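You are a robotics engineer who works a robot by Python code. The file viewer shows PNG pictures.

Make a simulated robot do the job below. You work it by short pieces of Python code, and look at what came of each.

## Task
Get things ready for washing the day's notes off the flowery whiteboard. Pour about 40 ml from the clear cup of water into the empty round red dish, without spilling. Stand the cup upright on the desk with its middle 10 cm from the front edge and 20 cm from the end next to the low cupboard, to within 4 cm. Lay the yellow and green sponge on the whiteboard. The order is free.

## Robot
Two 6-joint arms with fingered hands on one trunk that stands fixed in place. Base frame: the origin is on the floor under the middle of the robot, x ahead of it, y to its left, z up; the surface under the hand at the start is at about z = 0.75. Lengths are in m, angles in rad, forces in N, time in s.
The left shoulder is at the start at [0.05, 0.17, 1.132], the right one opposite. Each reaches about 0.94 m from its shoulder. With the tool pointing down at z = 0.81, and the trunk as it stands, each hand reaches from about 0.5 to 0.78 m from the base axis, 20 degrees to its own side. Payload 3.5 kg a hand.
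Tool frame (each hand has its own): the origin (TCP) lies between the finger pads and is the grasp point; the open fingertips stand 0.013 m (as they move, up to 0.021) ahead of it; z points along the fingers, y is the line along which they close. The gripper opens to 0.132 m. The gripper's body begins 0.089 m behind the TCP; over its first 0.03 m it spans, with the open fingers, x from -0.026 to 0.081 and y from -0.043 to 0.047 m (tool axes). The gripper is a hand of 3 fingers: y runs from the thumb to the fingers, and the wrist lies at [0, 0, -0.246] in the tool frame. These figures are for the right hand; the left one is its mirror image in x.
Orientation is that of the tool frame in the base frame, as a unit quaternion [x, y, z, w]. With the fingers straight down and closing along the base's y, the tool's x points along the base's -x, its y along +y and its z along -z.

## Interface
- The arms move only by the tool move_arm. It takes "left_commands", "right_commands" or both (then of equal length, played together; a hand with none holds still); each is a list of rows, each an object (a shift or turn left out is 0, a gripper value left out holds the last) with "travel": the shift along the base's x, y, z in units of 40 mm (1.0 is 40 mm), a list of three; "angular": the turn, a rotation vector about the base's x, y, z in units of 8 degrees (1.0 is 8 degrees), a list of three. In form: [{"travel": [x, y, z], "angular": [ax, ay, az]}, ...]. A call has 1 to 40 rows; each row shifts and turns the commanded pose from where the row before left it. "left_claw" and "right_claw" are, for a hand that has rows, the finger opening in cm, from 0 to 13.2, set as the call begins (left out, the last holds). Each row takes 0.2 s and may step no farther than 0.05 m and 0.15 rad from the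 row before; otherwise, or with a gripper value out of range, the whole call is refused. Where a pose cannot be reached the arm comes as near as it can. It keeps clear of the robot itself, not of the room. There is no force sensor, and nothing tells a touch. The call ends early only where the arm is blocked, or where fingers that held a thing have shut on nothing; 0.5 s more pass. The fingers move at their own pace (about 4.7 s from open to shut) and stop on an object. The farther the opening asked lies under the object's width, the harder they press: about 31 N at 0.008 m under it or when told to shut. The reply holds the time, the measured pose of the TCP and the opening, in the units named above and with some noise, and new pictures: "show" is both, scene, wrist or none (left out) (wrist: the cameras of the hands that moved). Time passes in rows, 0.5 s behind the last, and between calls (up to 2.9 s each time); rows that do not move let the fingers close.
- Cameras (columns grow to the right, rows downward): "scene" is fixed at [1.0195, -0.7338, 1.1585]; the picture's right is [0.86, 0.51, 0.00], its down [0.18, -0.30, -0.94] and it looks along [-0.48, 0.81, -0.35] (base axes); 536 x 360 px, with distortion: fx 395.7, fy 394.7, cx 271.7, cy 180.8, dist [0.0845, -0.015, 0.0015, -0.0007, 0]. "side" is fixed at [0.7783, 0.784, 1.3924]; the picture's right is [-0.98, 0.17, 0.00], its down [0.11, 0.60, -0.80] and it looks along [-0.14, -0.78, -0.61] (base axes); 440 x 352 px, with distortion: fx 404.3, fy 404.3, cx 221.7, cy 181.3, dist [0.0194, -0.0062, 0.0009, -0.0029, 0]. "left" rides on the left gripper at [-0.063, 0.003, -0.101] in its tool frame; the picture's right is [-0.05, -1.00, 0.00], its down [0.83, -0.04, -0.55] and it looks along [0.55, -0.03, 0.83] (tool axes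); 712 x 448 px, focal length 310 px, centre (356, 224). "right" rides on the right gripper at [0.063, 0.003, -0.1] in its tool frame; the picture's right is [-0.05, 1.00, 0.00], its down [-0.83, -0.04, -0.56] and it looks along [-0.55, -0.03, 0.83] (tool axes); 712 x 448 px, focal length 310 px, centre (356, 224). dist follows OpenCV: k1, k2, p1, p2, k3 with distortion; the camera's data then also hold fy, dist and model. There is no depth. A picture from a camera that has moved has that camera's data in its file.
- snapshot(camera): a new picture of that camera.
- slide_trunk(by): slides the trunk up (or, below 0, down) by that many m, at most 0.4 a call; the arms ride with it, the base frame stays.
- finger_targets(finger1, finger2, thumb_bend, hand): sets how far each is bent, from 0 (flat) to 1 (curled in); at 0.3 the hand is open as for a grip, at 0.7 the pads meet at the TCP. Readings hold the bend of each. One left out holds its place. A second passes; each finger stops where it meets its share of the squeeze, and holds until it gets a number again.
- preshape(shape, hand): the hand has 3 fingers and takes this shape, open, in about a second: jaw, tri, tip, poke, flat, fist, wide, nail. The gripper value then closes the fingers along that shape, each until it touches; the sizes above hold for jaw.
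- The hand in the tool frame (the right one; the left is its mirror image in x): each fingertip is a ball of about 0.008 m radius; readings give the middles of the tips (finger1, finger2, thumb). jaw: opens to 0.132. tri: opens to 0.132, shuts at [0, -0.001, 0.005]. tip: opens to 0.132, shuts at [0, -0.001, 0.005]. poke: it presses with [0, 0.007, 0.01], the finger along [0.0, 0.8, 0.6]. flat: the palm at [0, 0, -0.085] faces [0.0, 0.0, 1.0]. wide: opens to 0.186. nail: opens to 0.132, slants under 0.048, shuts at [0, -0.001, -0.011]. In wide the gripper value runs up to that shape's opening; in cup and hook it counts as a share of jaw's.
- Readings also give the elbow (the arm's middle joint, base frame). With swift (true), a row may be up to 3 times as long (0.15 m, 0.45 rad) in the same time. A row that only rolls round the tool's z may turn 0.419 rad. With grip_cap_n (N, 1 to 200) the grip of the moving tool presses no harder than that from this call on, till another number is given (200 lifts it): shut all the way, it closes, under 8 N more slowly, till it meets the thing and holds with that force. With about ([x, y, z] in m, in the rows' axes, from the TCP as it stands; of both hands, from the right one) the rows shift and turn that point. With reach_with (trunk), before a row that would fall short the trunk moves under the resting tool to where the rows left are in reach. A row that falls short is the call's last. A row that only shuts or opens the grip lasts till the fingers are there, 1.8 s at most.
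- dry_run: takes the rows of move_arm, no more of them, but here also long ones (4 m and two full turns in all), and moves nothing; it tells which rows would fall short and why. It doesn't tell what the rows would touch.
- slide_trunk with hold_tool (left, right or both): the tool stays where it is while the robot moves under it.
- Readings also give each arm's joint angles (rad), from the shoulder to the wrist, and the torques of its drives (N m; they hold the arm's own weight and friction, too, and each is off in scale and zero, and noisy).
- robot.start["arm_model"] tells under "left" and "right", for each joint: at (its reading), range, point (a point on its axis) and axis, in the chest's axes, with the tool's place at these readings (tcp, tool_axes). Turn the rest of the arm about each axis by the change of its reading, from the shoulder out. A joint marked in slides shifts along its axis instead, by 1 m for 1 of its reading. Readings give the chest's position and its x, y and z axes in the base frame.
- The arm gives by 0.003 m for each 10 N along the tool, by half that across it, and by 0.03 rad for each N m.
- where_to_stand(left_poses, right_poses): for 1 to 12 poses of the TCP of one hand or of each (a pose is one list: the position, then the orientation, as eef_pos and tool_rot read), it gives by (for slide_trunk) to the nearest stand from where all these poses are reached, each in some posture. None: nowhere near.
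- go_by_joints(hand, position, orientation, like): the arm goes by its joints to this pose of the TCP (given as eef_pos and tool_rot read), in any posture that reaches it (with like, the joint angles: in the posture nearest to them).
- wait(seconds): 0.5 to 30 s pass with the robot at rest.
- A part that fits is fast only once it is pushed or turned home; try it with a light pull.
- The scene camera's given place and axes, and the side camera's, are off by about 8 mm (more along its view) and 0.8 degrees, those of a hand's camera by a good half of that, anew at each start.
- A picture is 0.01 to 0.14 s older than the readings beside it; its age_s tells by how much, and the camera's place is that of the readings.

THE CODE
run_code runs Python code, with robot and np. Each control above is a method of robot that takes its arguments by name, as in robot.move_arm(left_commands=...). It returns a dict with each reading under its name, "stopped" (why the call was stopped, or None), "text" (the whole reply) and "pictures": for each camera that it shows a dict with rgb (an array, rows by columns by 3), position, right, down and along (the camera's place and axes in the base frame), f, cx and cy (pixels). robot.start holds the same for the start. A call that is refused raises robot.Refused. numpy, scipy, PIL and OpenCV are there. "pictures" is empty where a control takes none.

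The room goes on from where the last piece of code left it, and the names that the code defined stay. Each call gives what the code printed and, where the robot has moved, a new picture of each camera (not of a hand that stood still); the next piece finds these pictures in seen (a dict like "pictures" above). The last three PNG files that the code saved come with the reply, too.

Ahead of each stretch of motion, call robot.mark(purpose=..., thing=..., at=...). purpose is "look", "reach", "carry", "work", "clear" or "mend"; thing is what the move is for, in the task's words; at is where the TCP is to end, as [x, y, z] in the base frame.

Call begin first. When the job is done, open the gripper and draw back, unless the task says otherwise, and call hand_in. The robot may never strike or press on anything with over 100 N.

Request:
begin()

```text
The code runs in /workdir/runs/start0.
clock: 0.0
left_eef_pos: [0.6175, 0.2455, 1.101]
left_tool_rot: [0.0, 1.0, 0.0, -0.001]
left_width: 0.1321
left_shape: jaw
left_bend: [0.3, 0.3, 0.3]
left_fingertips: [[-0.0128, 0.0737, 0.0044], [0.0121, 0.0747, 0.0052], [-0.0001, -0.0752, 0.0045]]
left_joint angles: [0.133, 1.934, 0.0, 0.19, 0.0, -1.934, 1.438]
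left_joint torques: [-0.11, 13.83, -0.83, 8.83, 0.02, 0.08, 0.02]
left_elbow: [0.525, 0.2334, 1.3137]
right_eef_pos: [0.6068, -0.3162, 1.1172]
right_tool_rot: [0.0, 1.0, 0.0, -0.001]
right_width: 0.132
right_shape: jaw
right_bend: [0.3, 0.3, 0.3]
right_fingertips: [[0.0118, 0.0742, 0.0051], [-0.0127, 0.0748, 0.0055], [0.0002, -0.075, 0.0044]]
right_joint angles: [0.257, 1.957, 0.0, 0.201, 0.0, -1.957, -1.827]
right_joint torques: [0.17, 12.67, 0.08, 7.55, 0.13, -0.17, 0.0]
right_elbow: [0.5146, -0.2916, 1.3282]
trunk travel left (down, up): [-0.617, 0.093]
chest position: [0.0024, -0.0001, 1.1319]
chest axes: [[1.0, -0.0002, -0.0011], [0.0002, 1.0, 0.0001], [0.0011, -0.0001, 1.0]]
at 0 s; pictures: scene, right, left, side
```

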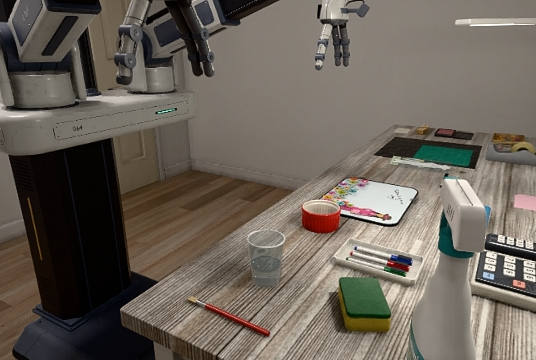

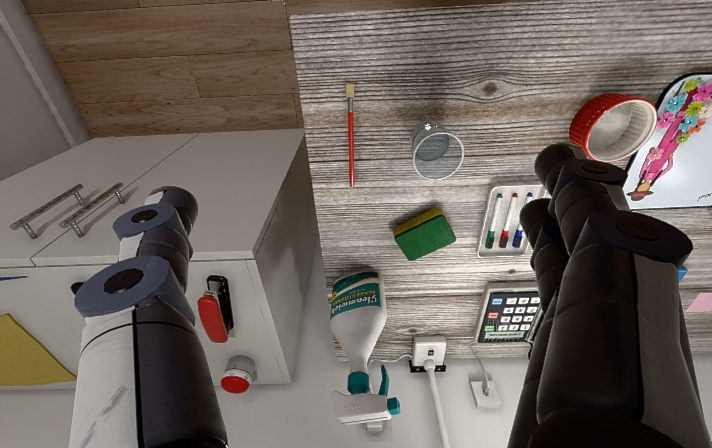

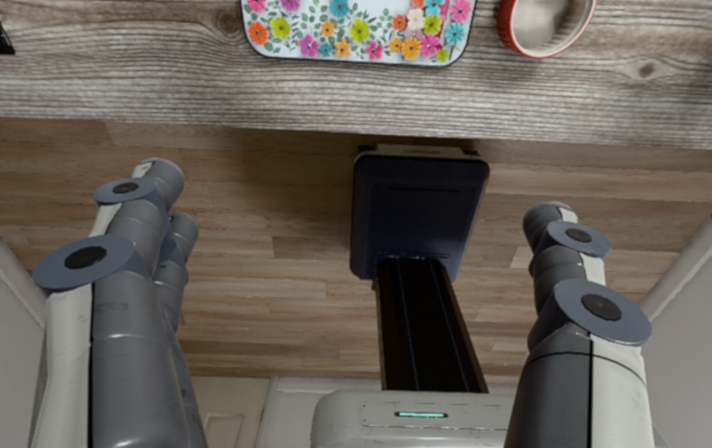

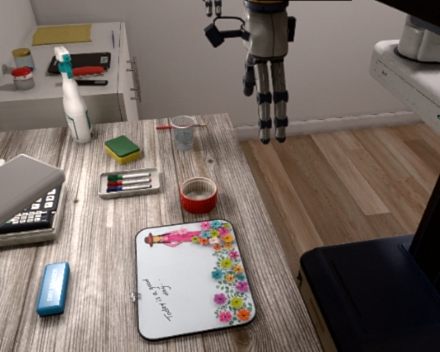

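```python
import numpy as np, cv2, json
from PIL import Image
s=robot.start
print(s.keys())
for k,v in s['pictures'].items():
    print(k,{a:(b if a!='rgb' else b.shape) for a,b in v.items()})
print(json.dumps(s['arm_model'],indent=0,default=str)[:5000])
def up(p,name,k=3,box=None):
    im=Image.fromarray(p['rgb'])
    if box: im=im.crop(box)
    im=im.resize((im.width*k,im.height*k),Image.BICUBIC); im.save(name)
P0=s['pictures']
up(P0['scene'],'scene.png',3);up(P0['side'],'side.png',3);up(P0['right'],'right.png',2)
```

```text
dict_keys(['stopped', 'text', 'clock', 'left_eef_pos', 'left_tool_rot', 'left_width', 'left_shape', 'left_bend', 'left_fingertips', 'left_joint angles', 'left_joint torques', 'left_elbow', 'right_eef_pos', 'right_tool_rot', 'right_width', 'right_shape', 'right_bend', 'right_fingertips', 'right_joint angles', 'right_joint torques', 'right_elbow', 'trunk travel left (down, up)', 'chest position', 'chest axes', 'pictures', 'arm_model'])
scene {'position': array([ 1.0195, -0.7338,  1.1585]), 'right': array([0.8601, 0.51  , 0.    ]), 'down': array([ 0.1761, -0.297 , -0.9385]), 'along': array([-0.4787,  0.8072, -0.3453]), 'f': 395.7, 'cx': 271.7, 'cy': 180.8, 'fy': 394.7, 'dist': array([ 0.0845, -0.015 ,  0.0015, -0.0007,  0.    ]), 'model': 'radial', 'age_s': 0.105, 'rgb': (360, 536, 3)}
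right {'position': array([ 0.5447, -0.3113,  1.2188]), 'right': array([ 0.0525,  0.9986, -0.    ]), 'down': array([ 0.8302, -0.0436,  0.5557]), 'along': array([ 0.5549, -0.0291, -0.8314]), 'f': 309.8, 'cx': 356.0, 'cy': 224.0, 'age_s': 0.101, 'rgb': (448, 712, 3)}
left {'position': array([0.6801, 0.2469, 1.2029]), 'right': array([ 5.230e-02, -9.987e-01, -7.000e-04]), 'down': array([-0.8298, -0.0438,  0.5564]), 'along': array([-0.5557, -0.0286, -0.8309]), 'f': 309.8, 'cx': 356.0, 'cy': 224.0, 'age_s': 0.108, 'rgb': (448, 712, 3)}
side {'position': array([0.7783, 0.784 , 1.3924]), 'right': array([-0.9846,  0.175 ,  0.    ]), 'down': array([ 0.1061,  0.5971, -0.7951]), 'along': array([-0.1391, -0.7828, -0.6065]), 'f': 404.3, 'cx': 221.7, 'cy': 181.3, 'fy': 404.3, 'dist': array([ 0.0194, -0.0062,  0.0009, -0.0029,  0.    ]), 'model': 'radial', 'age_s': 0.082, 'rgb': (352, 440, 3)}
{
"left": {
"at": [
0.13247,
1.93452,
0.0,
0.19094,
0.0,
-1.93452,
1.43815
],
"range": [
[
-1.8675,
1.8675
],
[
0.66323,
2.40855
],
[
0.0,
0.0
],
[
0.0,
0.27925
],
[
-2.86234,
2.86234
],
[
-2.00713,
2.00713
],
[
-3.00197,
3.00197
]
],
"point": [
[
0.0489,
0.1701,
-0.1292
],
[
0.0488,
0.1701,
0.0008
],
[
0.3266,
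0.2071,
0.1078
],
[
0.5219,
0.2332,
0.1831
],
[
0.5219,
0.2332,
0.1831
],
[
0.6145,
0.2455,
0.2188
],
[
0.6145,
0.2455,
0.1538
]
],
"axis": [
[
-0.0011,
0.0001,
1.0
],
[
0.132,
-0.9912,
0.0002
],
[
0.0,
0.0,
0.0
],
[
0.926,
0.1234,
0.3568
],
[
-0.926,
-0.1234,
-0.3568
],
[
0.1321,
-0.9912,
0.0002
],
[
-0.0011,
0.0,
1.0
]
],
"slides": [
false,
false,
false,
true,
false,
false,
false
],
"tcp": [
0.6147,
0.2455,
-0.0276
],
"tool_axes": [
[
-1.0,
0.0002,
-0.0011
],
[
0.0002,
1.0,
0.0
],
[
0.0011,
0.0,
-1.0
]
]
},
"right": {
"at": [
0.25604,
1.95617,
0.0,
0.20001,
0.0,
-1.95634,
-1.82666
],
"range": [
[
-1.8675,
1.8675
],
[
0.66323,
2.40855
],
[
0.0,
0.0
],
[
0.0,
0.27925
],
[
-2.86234,
2.86234
],
[
-2.00713,
2.00713
],
[
-3.00197,
3.00197
]
],
"point": [
[
0.0489,
-0.1699,
-0.1292
],
[
0.0488,
-0.1699,
0.0008
],
[
0.3176,
-0.2403,
0.1139
],
[
0.5147,
-0.2919,
0.1968
],
[
0.5147,
-0.2919,
0.1968
],
[
0.6043,
-0.3154,
0.2345
],
[
0.6044,
-0.3154,
0.1695
]
],
"axis": [
[
0.0011,
-0.0001,
-1.0
],
[
-0.2533,
-0.9674,
-0.0002
],
[
0.0,
0.0,
0.0
],
[
0.896,
-0.2347,
0.3769
],
[
0.896,
-0.2347,
0.3769
],
[
-0.2533,
-0.9674,
-0.0001
],
[
0.001,
-0.0001,
-1.0
]
],
"slides": [
false,
false,
false,
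true,
false,
false,
false
],
"tcp": [
0.6046,
-0.3154,
-0.0118
],
"tool_axes": [
[
-1.0,
0.0002,
-0.001
],
[
0.0002,
1.0,
-0.0001
],
[
0.001,
-0.0001,
-1.0
]
]
}
}
at 0 s; pictures: scene.png, side.png, right.png
```

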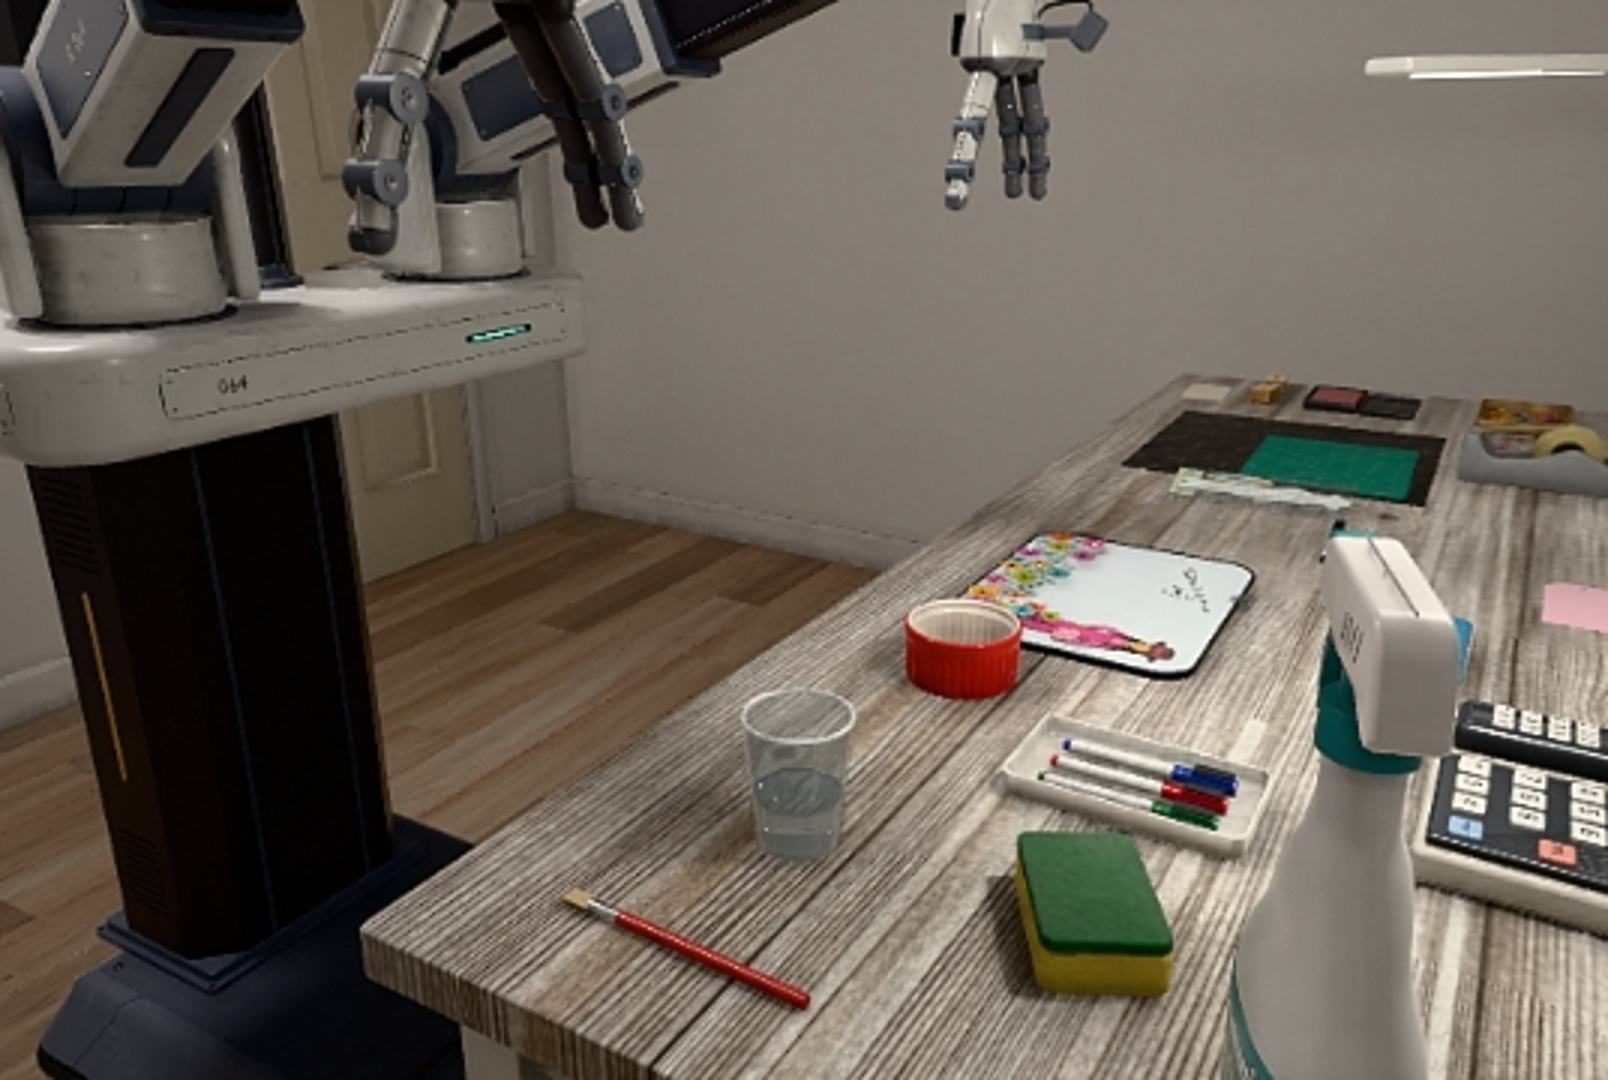

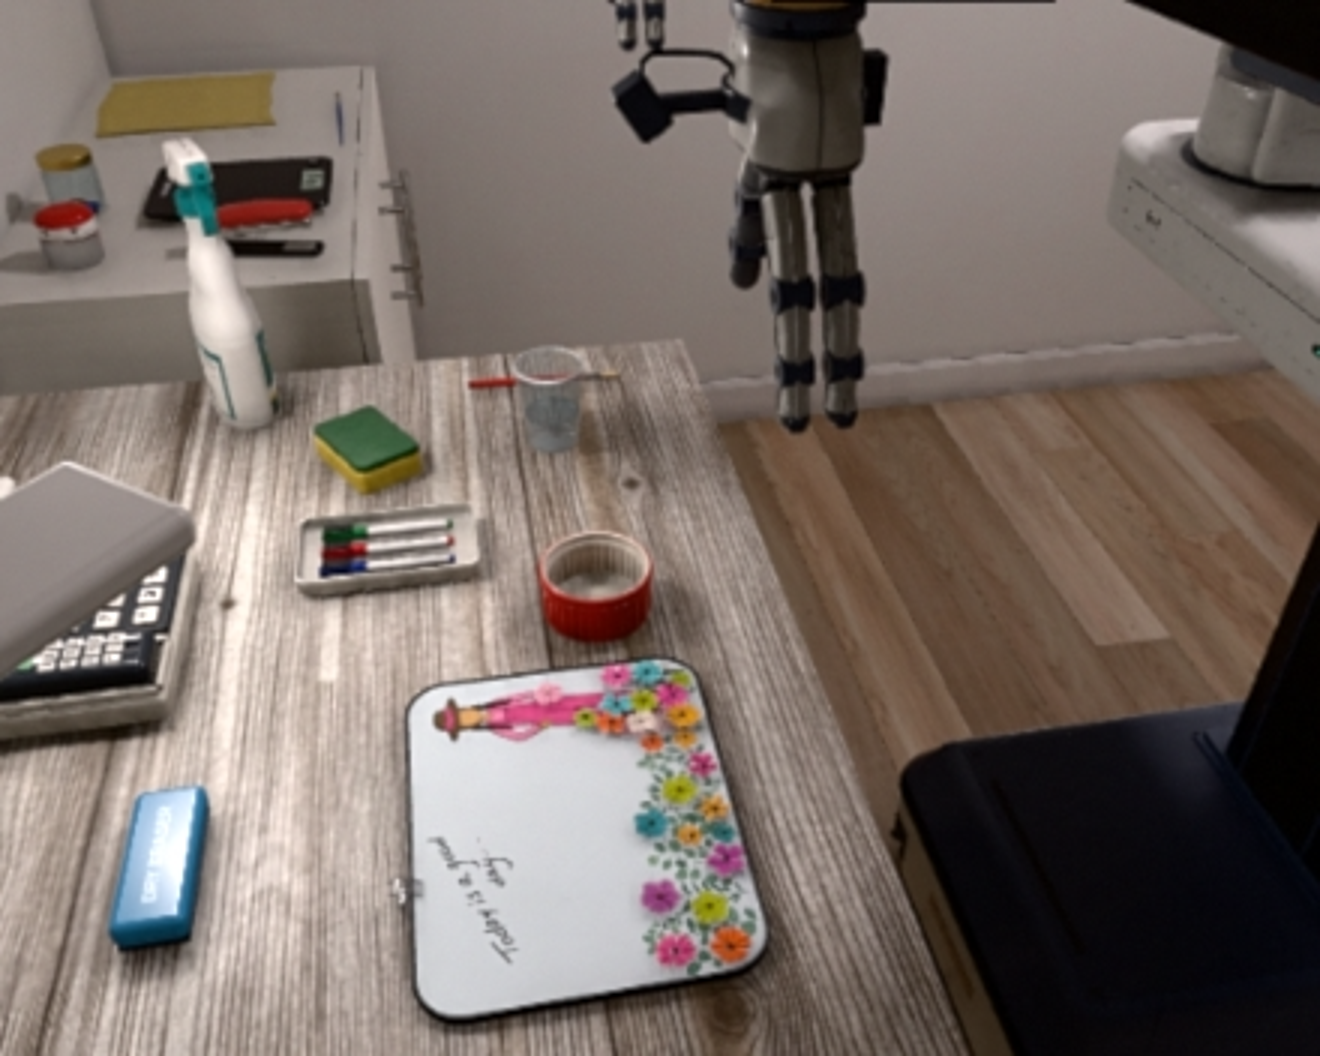

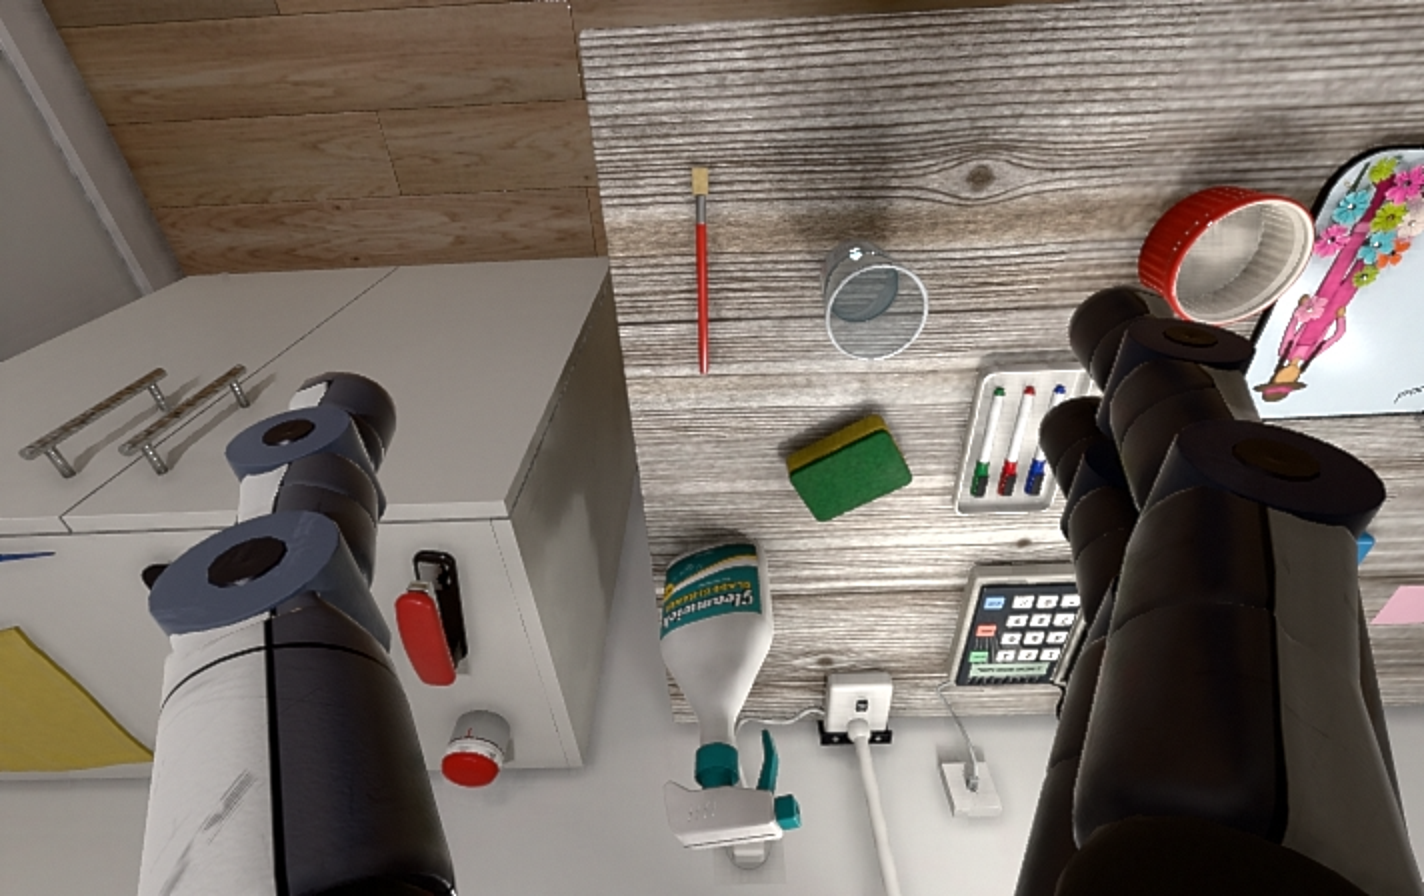

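```python
from scipy.spatial.transform import Rotation as Rot
from scipy.optimize import least_squares
def K(p): return np.array([[p['f'],0,p['cx']],[0,p.get('fy',p['f']),p['cy']],[0,0,1.]])
def D(p): return np.array(p.get('dist',np.zeros(5)),float)
def Rm(p): return np.array([p['right'],p['down'],p['along']],float)
def ray(p,uv):
    x=cv2.undistortPoints(np.array(uv,float).reshape(-1,1,2),K(p),D(p)).reshape(2)
    d=Rm(p).T@np.array([x[0],x[1],1]); return d/np.linalg.norm(d)
def onz(p,uv,z):
    d=ray(p,uv); o=np.array(p['position']); return o+d*(z-o[2])/d[2]
def proj(p,X):
    X=np.atleast_2d(X); c=(X-np.array(p['position']))@Rm(p).T
    uv,_=cv2.projectPoints(c.reshape(-1,1,3),np.zeros(3),np.zeros(3),K(p),D(p)); return uv.reshape(-1,2)
def tri(obs):
    A=np.zeros((3,3));b=np.zeros(3)
    for p,uv in obs:
        d=ray(p,uv);M=np.eye(3)-np.outer(d,d);A+=M;b+=M@np.array(p['position'])
    X=np.linalg.solve(A,b)
    return X,[np.round(proj(p,X)[0]-uv,1) for p,uv in obs]
def avg(cam,n=6):
    ims=[]
    for i in range(n):
        r=robot.snapshot(camera=cam); p=r['pictures'][cam]; ims.append(p['rgb'].astype(float))
    p=dict(p); p['rgb']=np.mean(ims,0).round().astype(np.uint8); p['clock']=r.get('clock'); return p
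A={c:avg(c,4) for c in ['scene','side','right','left']}
print({c:(A[c]['position'],A[c]['clock']) for c in A})
def crop(p,box,k,name,pts=None,grid=10):
    x0,y0,x1,y1=box
    im=cv2.resize(p['rgb'][y0:y1,x0:x1],None,fx=k,fy=k,interpolation=cv2.INTER_CUBIC).copy()
    if grid:
        for x in range((x0//grid+1)*grid,x1,grid):
            X=int((x-x0+.5)*k); cv2.line(im,(X,0),(X,8),(255,255,0),1); cv2.putText(im,str(x),(X-12,20),0,.4,(255,255,0),1)
        for y in range((y0//grid+1)*grid,y1,grid):
            Y=int((y-y0+.5)*k); cv2.line(im,(0,Y),(8,Y),(255,255,0),1); cv2.putText(im,str(y),(10,Y+4),0,.4,(255,255,0),1)
    if pts is not None:
        for u,v in pts:
            if abs(u)<1e4 and abs(v)<1e4: cv2.circle(im,(int((u-x0+.5)*k),int((v-y0+.5)*k)),1,(255,0,255),-1)
    if name: Image.fromarray(im).save(name)
    return im
crop(A['scene'],(230,190,350,300),10,'a.png');crop(A['side'],(155,105,245,220),10,'b.png');crop(A['right'],(395,105,485,195),10,'c.png')
```

```text
{'scene': (array([ 1.0195, -0.7338,  1.1585]), None), 'side': (array([0.7783, 0.784 , 1.3924]), None), 'right': (array([ 0.5447, -0.3113,  1.2188]), None), 'left': (array([0.6801, 0.2469, 1.2029]), None)}
at 0 s; pictures: a.png, b.png, c.png
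```

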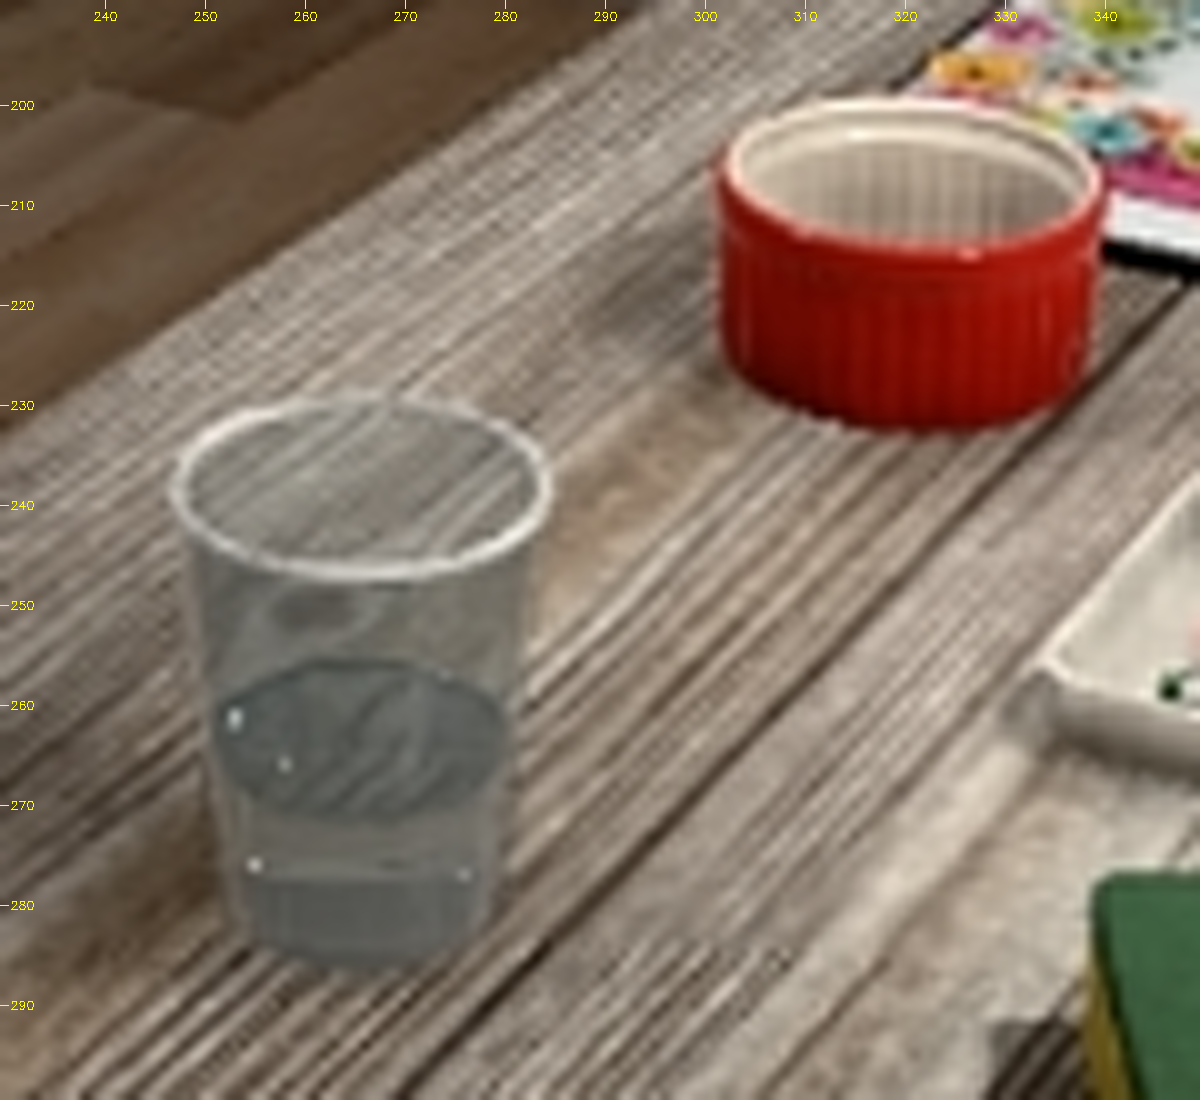

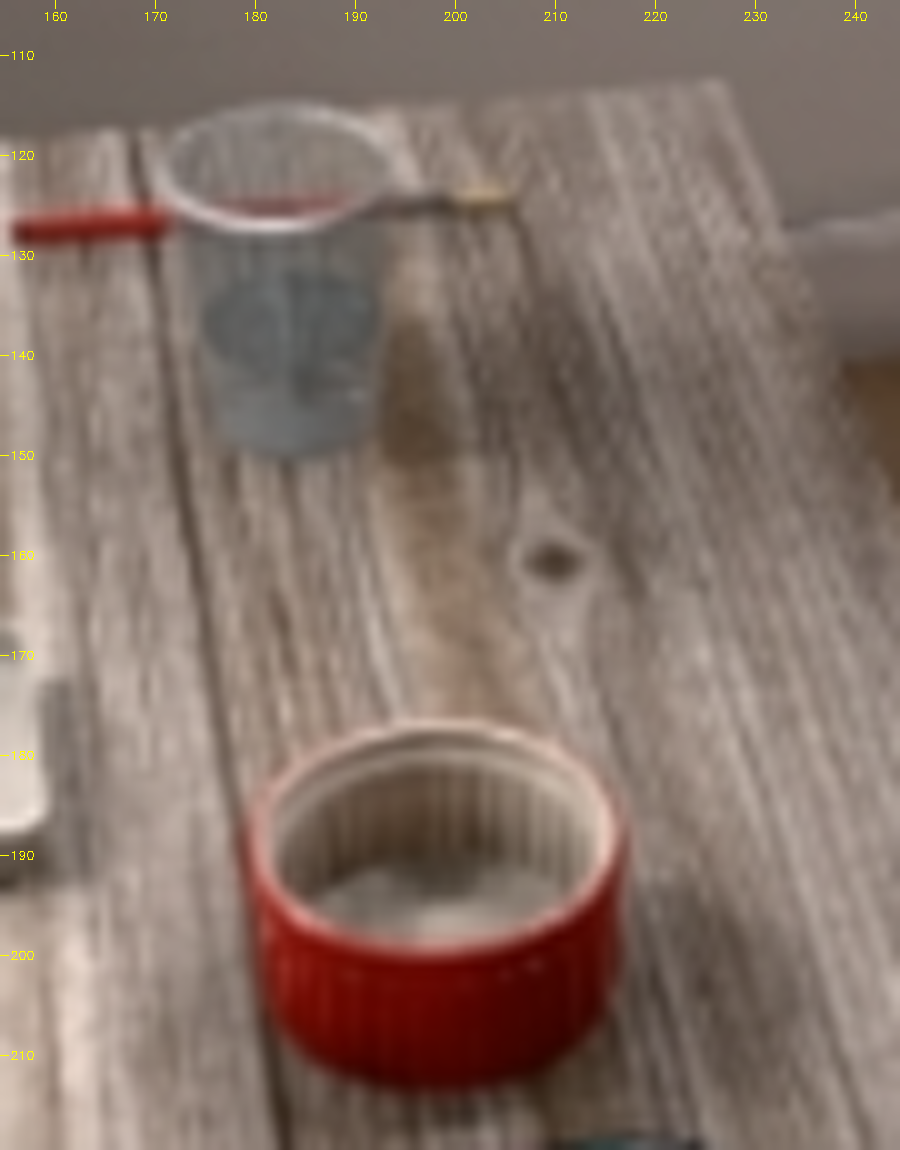

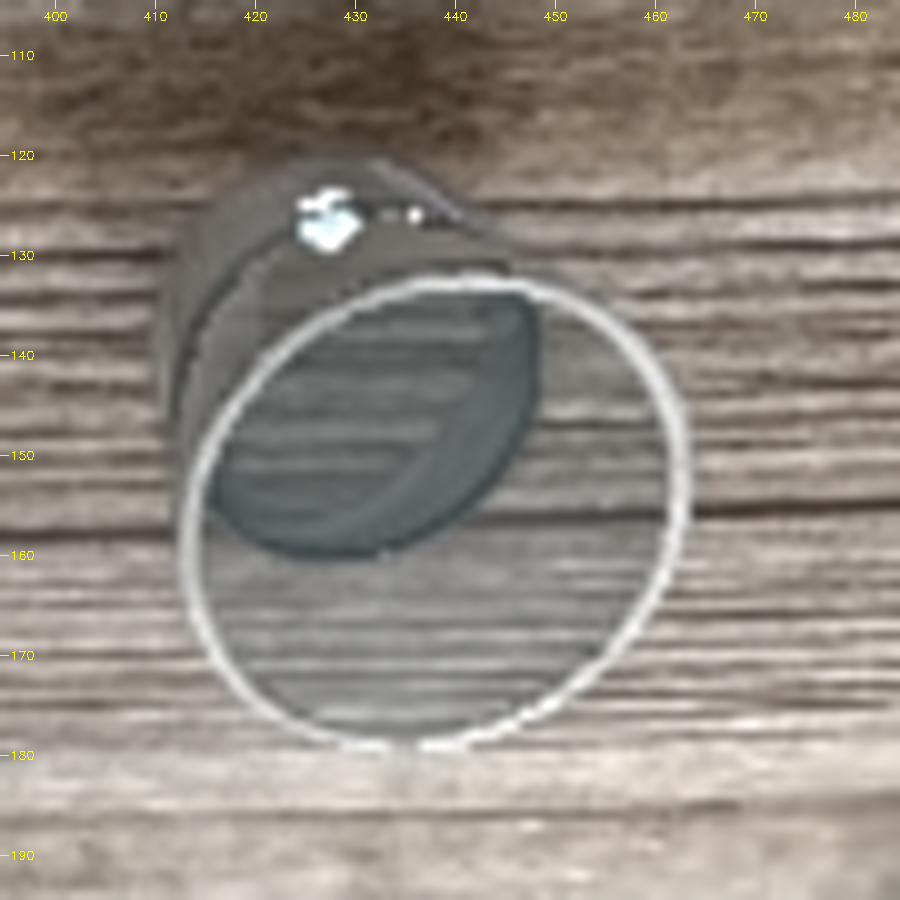

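```python
def ortho(p,z=0.75,xr=(0.35,1.1),yr=(-0.55,0.45),res=0.001):
    xs=np.arange(xr[1],xr[0],-res); ys=np.arange(yr[1],yr[0],-res)
    X,Y=np.meshgrid(xs,ys,indexing='ij')
    P=np.stack([X,Y,np.full_like(X,z)],-1).reshape(-1,3)
    c=(P-np.array(p['position']))@Rm(p).T
    x=c[:,0]/c[:,2];y=c[:,1]/c[:,2];k1,k2,p1,p2,k3=D(p);r2=x*x+y*y
    f=1+k1*r2+k2*r2**2
    xd=x*f+2*p1*x*y+p2*(r2+2*x*x); yd=y*f+p1*(r2+2*y*y)+2*p2*x*y
    u=p['f']*xd+p['cx'];v=p.get('fy',p['f'])*yd+p['cy']
    u[(c[:,2]<0.02)|(r2>2.5)]=-10
    return cv2.remap(p['rgb'],u.reshape(X.shape).astype(np.float32),v.reshape(X.shape).astype(np.float32),cv2.INTER_CUBIC)
O={c:ortho(A[c]) for c in A}
Image.fromarray(np.vstack([np.hstack([O['scene'],O['side']]),np.hstack([O['right'],O['left']])])).save('a.png')
crop(A['scene'],(100,0,370,100),6,'b.png');crop(A['side'],(190,0,310,160),7,'c.png')
```

```text
at 0 s; pictures: a.png, b.png, c.png
```

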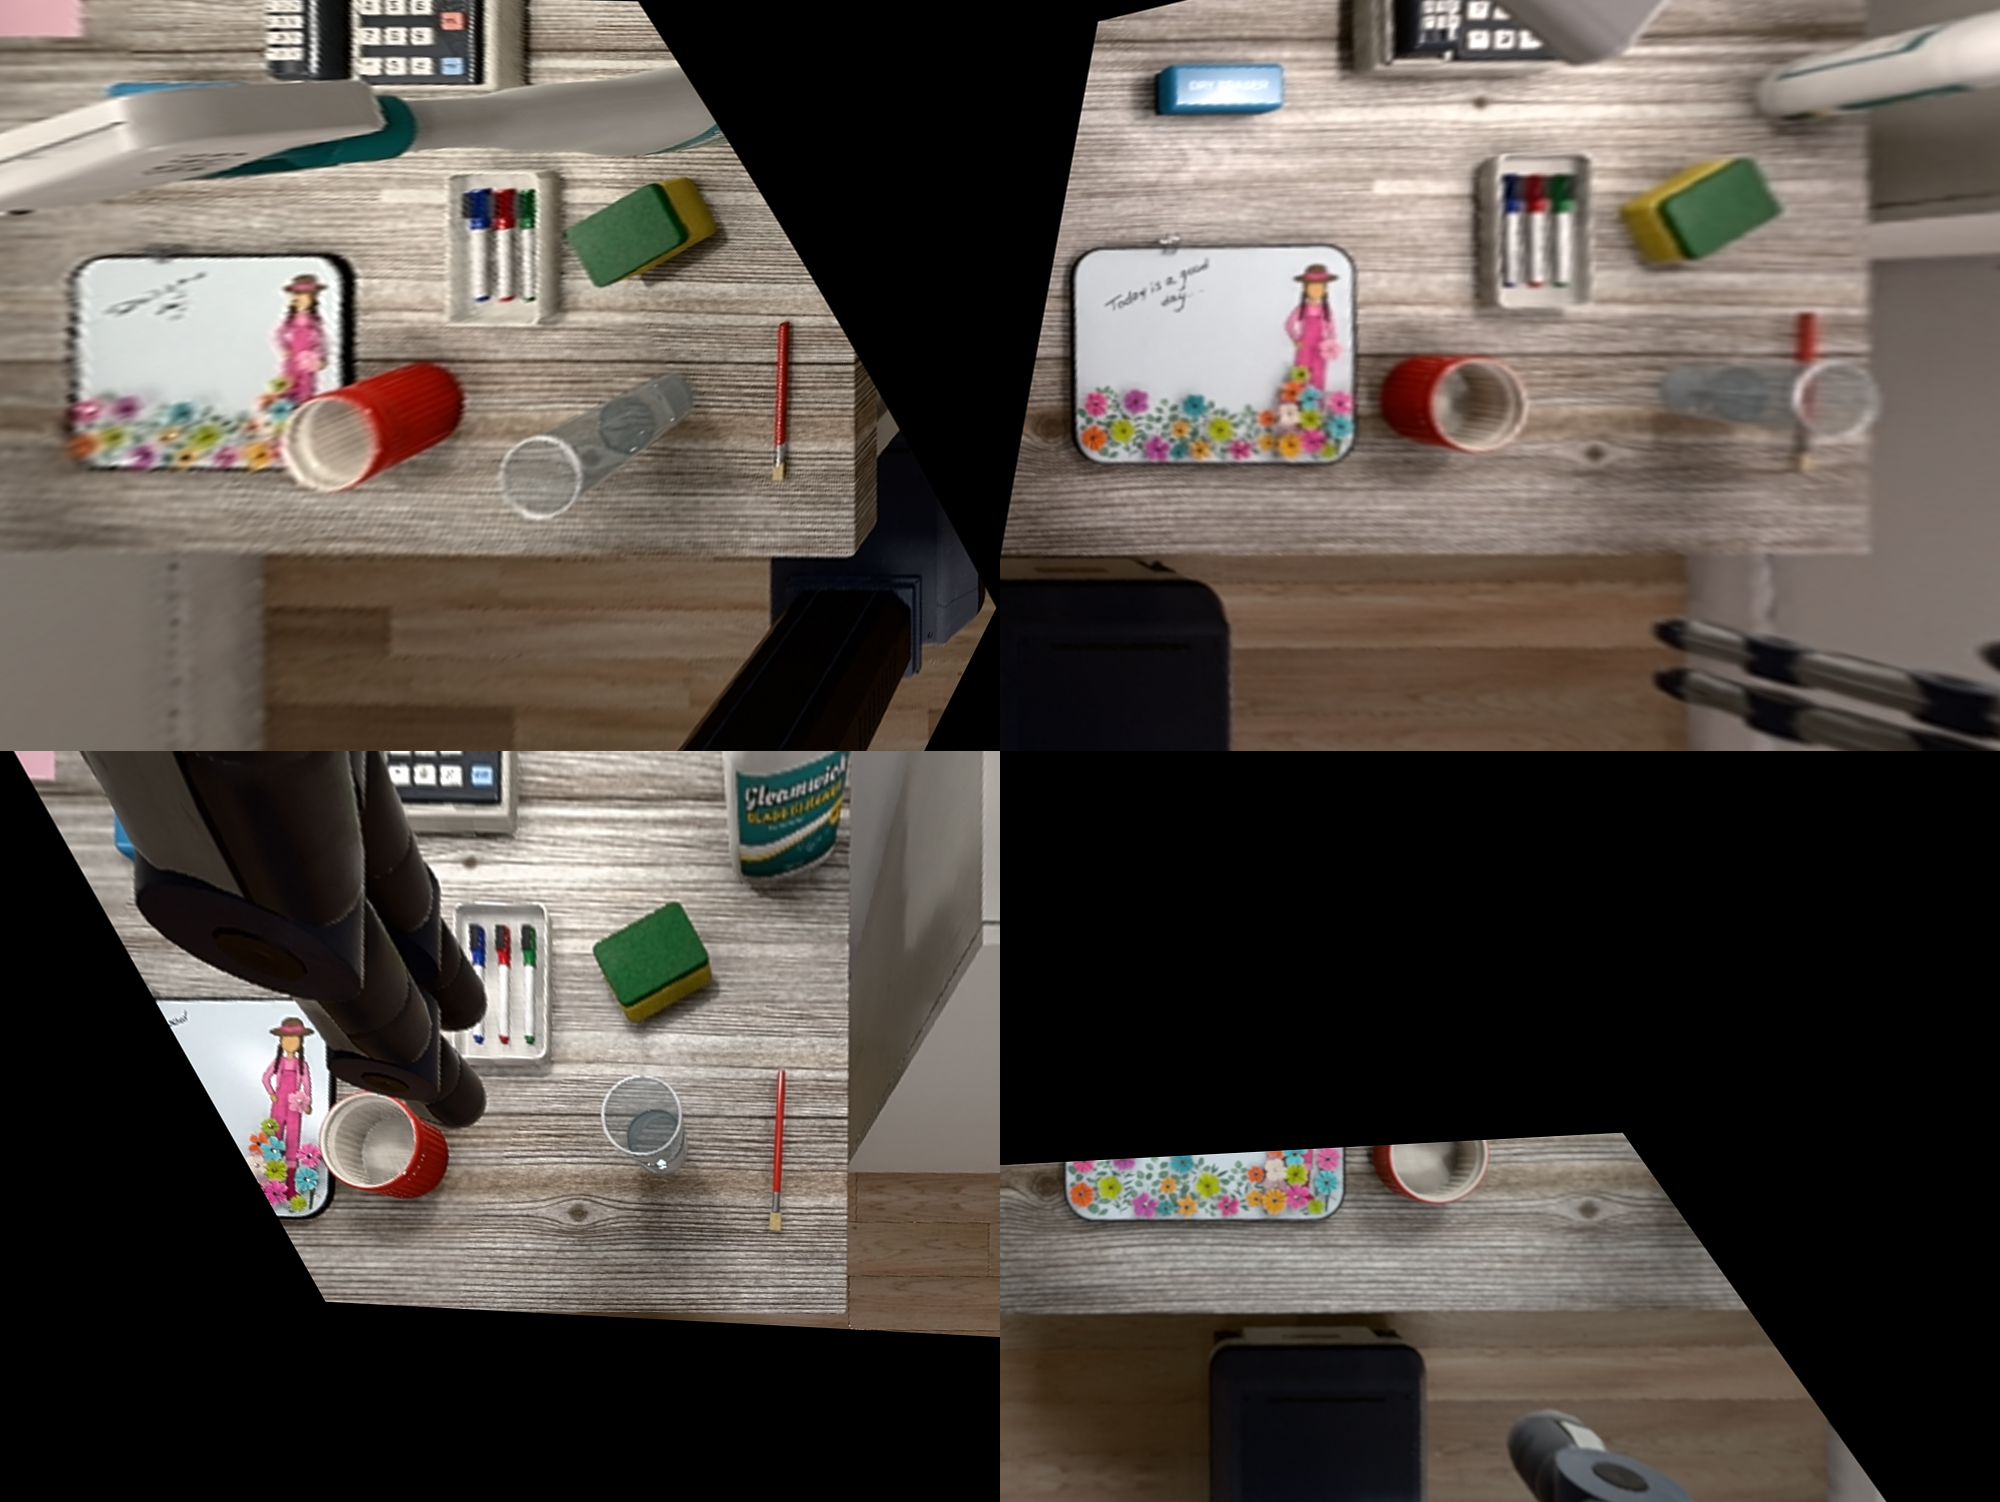

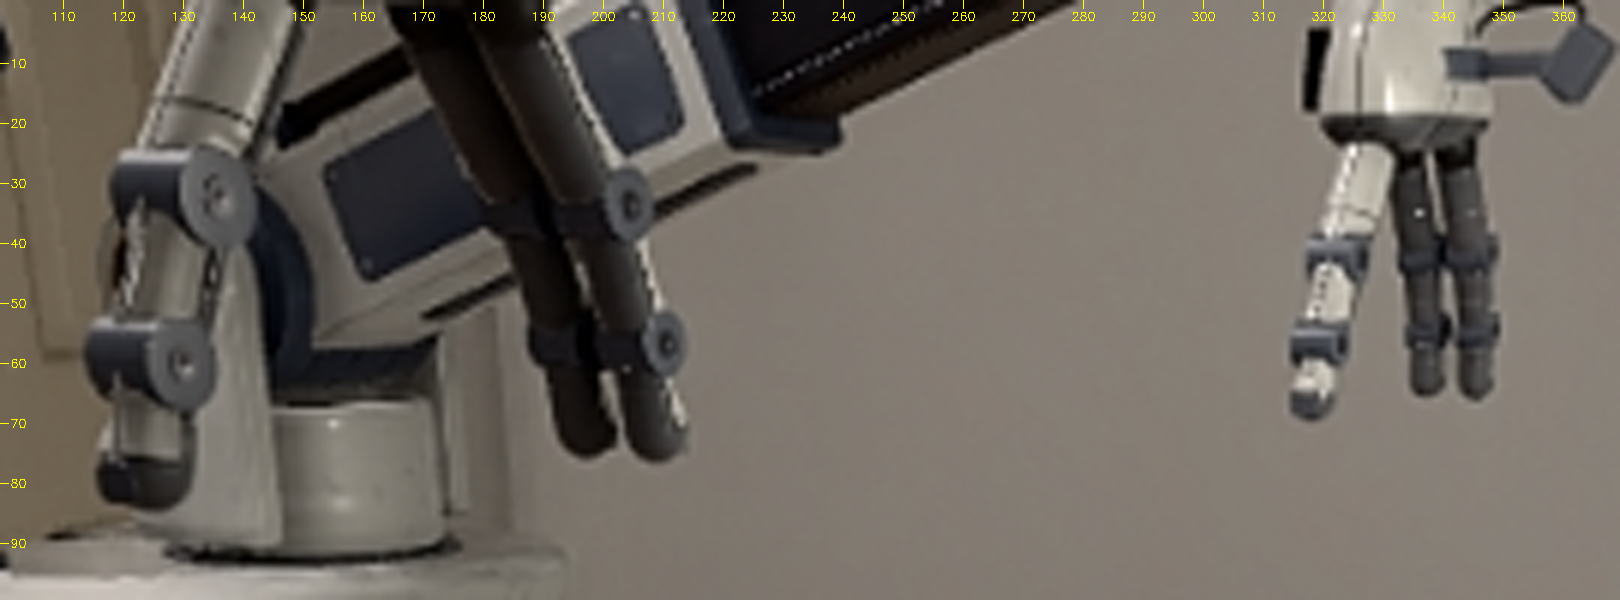

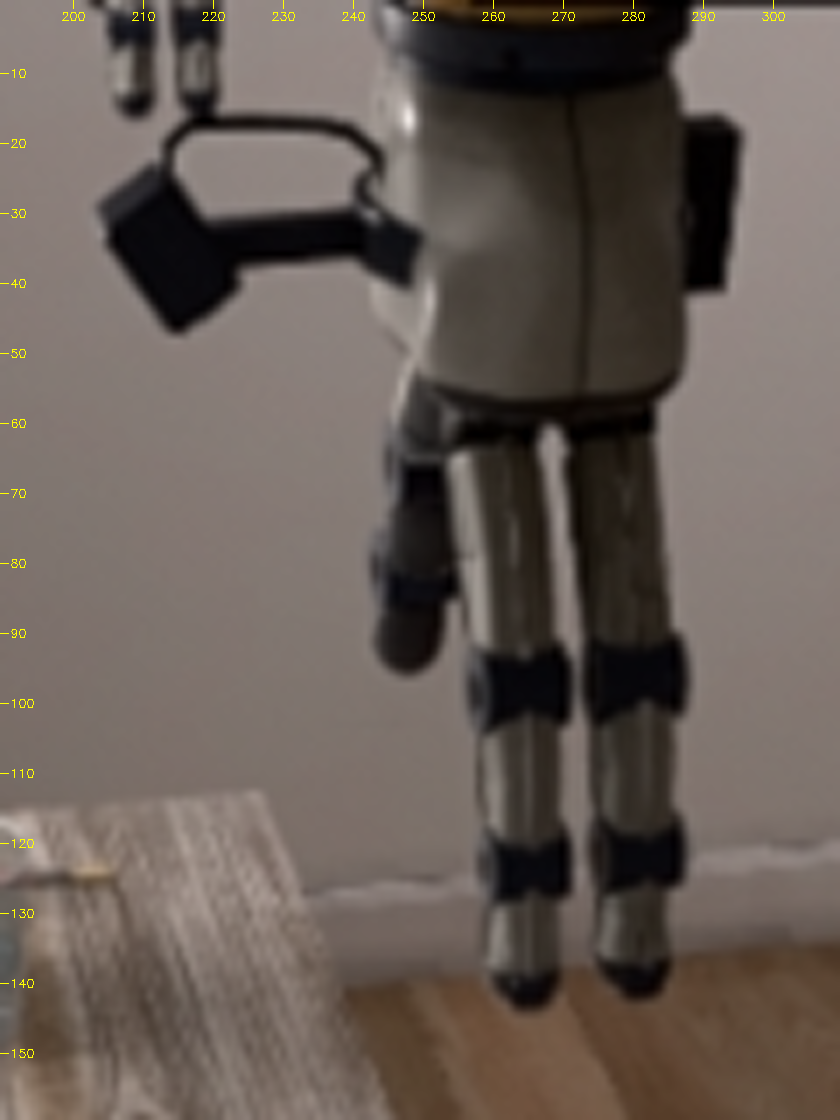

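```python
def o2p(c,cr): return proj(A[c],[1.1-cr[1]*.001,0.45-cr[0]*.001,0.75])[0]
F={ # name:(height over desk or None, obs)
'corner':(0,dict(scene=o2p('scene',(855,556)),side=o2p('side',(870,552)),right=o2p('right',(848,562)))),
'knot1':(0,dict(scene=(261,250.5),side=(209.8,160.5),right=o2p('right',(578,462)),left=o2p('left',(589,460)))),
'knot2':(0,dict(side=o2p('side',(480,103)),right=o2p('right',(470,112)))),
'patch':(0,dict(scene=o2p('scene',(383,196)),side=o2p('side',(375,187)))),
}
for n,o in dict(btip=dict(scene=(779,471),side=(805,461),right=(775,471)),bend=dict(scene=(785,323),side=(807,314),right=(781,320)),
 hat=dict(scene=(305,286),side=(316,275),right=(290,277)),teal=dict(side=(338,427),right=(307,429),left=(328,432)),pink=dict(side=(337,401),right=(309,404),left=(328,408)),
 orange=dict(scene=(82,446),side=(93,437),left=(82,444)),tm=dict(scene=(178,412),side=(195,405),left=(184,412)),gm=dict(scene=(207,436),side=(219,428),left=(208,436)),
 mb=dict(scene=(484,298),side=(511,285),right=(479,289)),mr=dict(scene=(506,298),side=(536,285),right=(504,290)),mg=dict(scene=(529,298),side=(560,284),right=(529,290)),
 sp=dict(scene=(627,234),side=(721,207),right=(651,204)),cup=dict(scene=(541,477),side=(835,401),right=(642,366)),dish=dict(scene=(329,443),side=(479,403),right=(368,388))).items():
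    F[n]=(None,{c:o2p(c,v) for c,v in o.items()})
def tips(r,h): return np.array(r[h+'_eef_pos'])+Rot.from_quat(r[h+'_tool_rot']).apply(np.array(r[h+'_fingertips']))
tR,tL=tips(s,'right'),tips(s,'left')
for c in A: print(c,proj(A[c],tR).round(1).tolist(),proj(A[c],tL).round(1).tolist())
known=[('scene',tR[0],(197,70.5)),('scene',tR[1],(208.5,71.3)),('scene',tR[2],(124.5,78)),('scene',tL[2],(318,65.8)),('scene',tL[1],(337.5,62.5)),('scene',tL[0],(345.5,63)),
('side',tL[0],(264.5,137.5)),('side',tL[1],(280,136)),('side',tL[2],(247.7,90.9)),('side',tR[1],(208.6,13)),('side',tR[0],(217.8,13))]
cams=list(A)
def adj(p,d):
    q=dict(p);R=Rot.from_rotvec(d[3:6])
    q['position']=np.array(p['position'])+d[:3]
    for k in['right','down','along']: q[k]=R.apply(np.array(p[k],float))
    return q
names=list(F)
X0=np.array([tri([(A[c],uv) for c,uv in F[n][1].items()])[0] for n in names])
def res(v):
    C={c:adj(A[c],v[6*i:6*i+6]) for i,c in enumerate(cams)};zt=v[24];X=v[25:].reshape(-1,3);r=[]
    for i,c in enumerate(cams):
        k=1 if c in('scene','side') else .55
        r+=list(v[6*i:6*i+3]/(.006*k))+list(v[6*i+3:6*i+6]/(.009*k))
    for n,x in zip(names,X):
        if F[n][0] is not None: r.append((x[2]-zt)/.0003)
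        for c,uv in F[n][1].items(): r+=list((proj(C[c],x)[0]-uv)/.6)
    for c,x,uv in known: r+=list((proj(C[c],x)[0]-uv)/1.0)
    return np.array(r)
sol=least_squares(res,np.r_[np.zeros(24),.75,X0.ravel()],x_scale=.01,loss='soft_l1')
v=sol.x;print(v[:24].reshape(4,6).round(4),'zt',v[24],np.sqrt(np.mean(sol.fun**2)))
cov=np.linalg.inv(sol.jac.T@sol.jac);print('sd zt',cov[24,24]**.5)
for n,x in zip(names,v[25:].reshape(-1,3)): print(n,x.round(4))
DA={c:v[6*i:6*i+6].copy() for i,c in enumerate(cams)}
C={c:adj(A[c],DA[c]) for c in cams}
print(sol.fun[-22:].round(1))
```

```text
scene [[197.6, 66.3], [210.4, 67.3], [123.5, 73.2]] [[348.1, 59.1], [339.3, 59.2], [320.4, 62.4]]
side [[221.9, 15.3], [212.1, 16.0], [208.1, 0.1]] [[267.8, 139.7], [285.2, 138.9], [251.8, 93.5]]
right [[550.2, 168.4], [533.7, 222.8], [166.0, 214.0]] [[1858.3, 166.3], [2026.5, 104.1], [1528.2, 155.2]]
left [[1452.6, 318.1], [1572.0, 276.5], [1821.0, 313.8]] [[152.8, 166.9], [170.1, 222.1], [537.2, 214.2]]
[[ 0.0014 -0.0038  0.0033  0.0058  0.0005 -0.0042]
 [-0.003   0.0009  0.0004  0.0057 -0.0019 -0.0062]
 [ 0.0019 -0.0007  0.0002 -0.005  -0.0025  0.0026]
 [ 0.0023  0.003  -0.0014  0.0034 -0.0021 -0.0073]] zt 0.7505725184812373 0.45615550576027003
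sd zt 0.0018602456219847163
corner [ 0.5413 -0.4009  0.7506]
knot1 [ 0.6406 -0.1313  0.7506]
knot2 [ 0.9892 -0.0223  0.7506]
patch [0.9062 0.0823 0.7505]
btip [ 0.6313 -0.3279  0.7553]
bend [ 0.7795 -0.3338  0.7548]
hat [0.8188 0.1484 0.7574]
teal [0.6703 0.1298 0.7592]
pink [0.6944 0.1291 0.7577]
orange [0.6606 0.3698 0.7594]
tm [0.6914 0.2701 0.7596]
gm [0.6678 0.2465 0.7584]
mb [ 0.8073 -0.0379  0.7599]
mr [ 0.807  -0.0618  0.76  ]
mg [ 0.8074 -0.0858  0.76  ]
sp [ 0.8779 -0.2097  0.7795]
cup [ 0.7024 -0.2157  0.8351]
dish [0.6967 0.0392 0.7968]
[-0.1 -0.1  1.1  0.2 -0.8 -0.4  0.6  0.3 -0.2  0.4  0.5 -0.2 -0.9 -0.2
  0.9  0.4  0.   0.1 -0.3  0.4  0.3 -0.4]
at 0 s; pictures: none, as the robot has not moved
```

```python
def circ(c,r,n=90,R=None):
    t=np.linspace(0,2*np.pi,n,endpoint=False);P=np.stack([r*np.cos(t),r*np.sin(t),0*t],1)
    if R is not None: P=R.apply(P)
    return P+np.array(c)
def dcurve(uv,pts):
    a=uv;b=np.roll(uv,-1,0);out=[]
    for p in pts:
        d=b-a;t=np.clip(((p-a)*d).sum(1)/(d*d).sum(1),0,1);q=a+d*t[:,None];e=np.linalg.norm(q-p,axis=1);i=e.argmin()
        out.append(e[i]*np.sign(d[i,0]*(p-a[i])[1]-d[i,1]*(p-a[i])[0]))
    return np.array(out)
def cp(pts,box,k): return np.array(pts,float)/k+np.array(box[:2])-.5
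bs,bd,br=(230,190),(155,105),(395,105)
rim=dict(scene=cp([(178,490),(546,487),(365,573),(360,397),(240,418),(250,557),(480,553),(490,425)],bs,10),
 side=cp([(165,168),(280,105),(270,225),(392,165),(200,208),(350,120)],bd,10),
 right=cp([(189,560),(681,480),(470,283),(395,746),(260,380),(620,335),(610,650),(245,695)],br,10))
wat=dict(scene=cp([(213,738),(508,735),(362,657),(360,823),(260,680),(465,678),(260,800),(465,797)],bs,10),
 side=cp([(202,325),(381,320),(290,272),(290,376)],bd,10),
 right=cp([(540,360),(320,562),(230,525),(450,522),(510,455),(172,410),(205,315),(270,245),(520,295)],br,10))
bot=dict(scene=cp([(360,970),(232,905),(490,900),(280,952),(440,953)],bs,10),side=cp([(290,462),(218,425),(372,420)],bd,10),right=cp([(350,156),(152,340),(200,225),(270,172)],br,10))
def fitc(obs,x0):
    f=lambda v:np.concatenate([dcurve(proj(C[c],circ(v[:3],v[3])),p) for c,p in obs.items()])
    q=least_squares(f,x0,x_scale=.01);return q.x,np.sqrt(np.mean(q.fun**2))
print('rim',fitc(rim,[.7024,-.2157,.835,.033]))
print('water',fitc(wat,[.7024,-.2157,.785,.028]))
print('bottom',fitc(bot,[.7024,-.2157,.75,.025]))
dr=dict(scene=cp([(727,170),(1100,180),(910,100),(915,250),(790,225),(1040,232)],bs,10),side=cp([(258,835),(618,830),(440,722),(440,950)],bd,10))
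print('dish',fitc(dr,[.6967,.0392,.797,.042]))
crop(A['right'],(560,80,670,175),9,'a.png');crop(A['left'],(485,0,605,70),9,'b.png');
Image.fromarray(np.hstack([crop(A['right'],(385,195,465,275),8,None),crop(A['scene'],(325,265,405,345),8,None)])).save('c.png')
```

```text
rim (array([ 0.70366431, -0.21560877,  0.83616   ,  0.03171007]), np.float64(0.2621914236776608))
water (array([ 0.70350392, -0.2157105 ,  0.78559435,  0.0259284 ]), np.float64(0.3596324751476194))
bottom (array([ 0.70314355, -0.21601429,  0.75406742,  0.02359796]), np.float64(0.2835682920015292))
dish (array([0.69516143, 0.04014773, 0.79669063, 0.04261861]), np.float64(0.1717118409137733))
at 0 s; pictures: a.png, b.png, c.png
```

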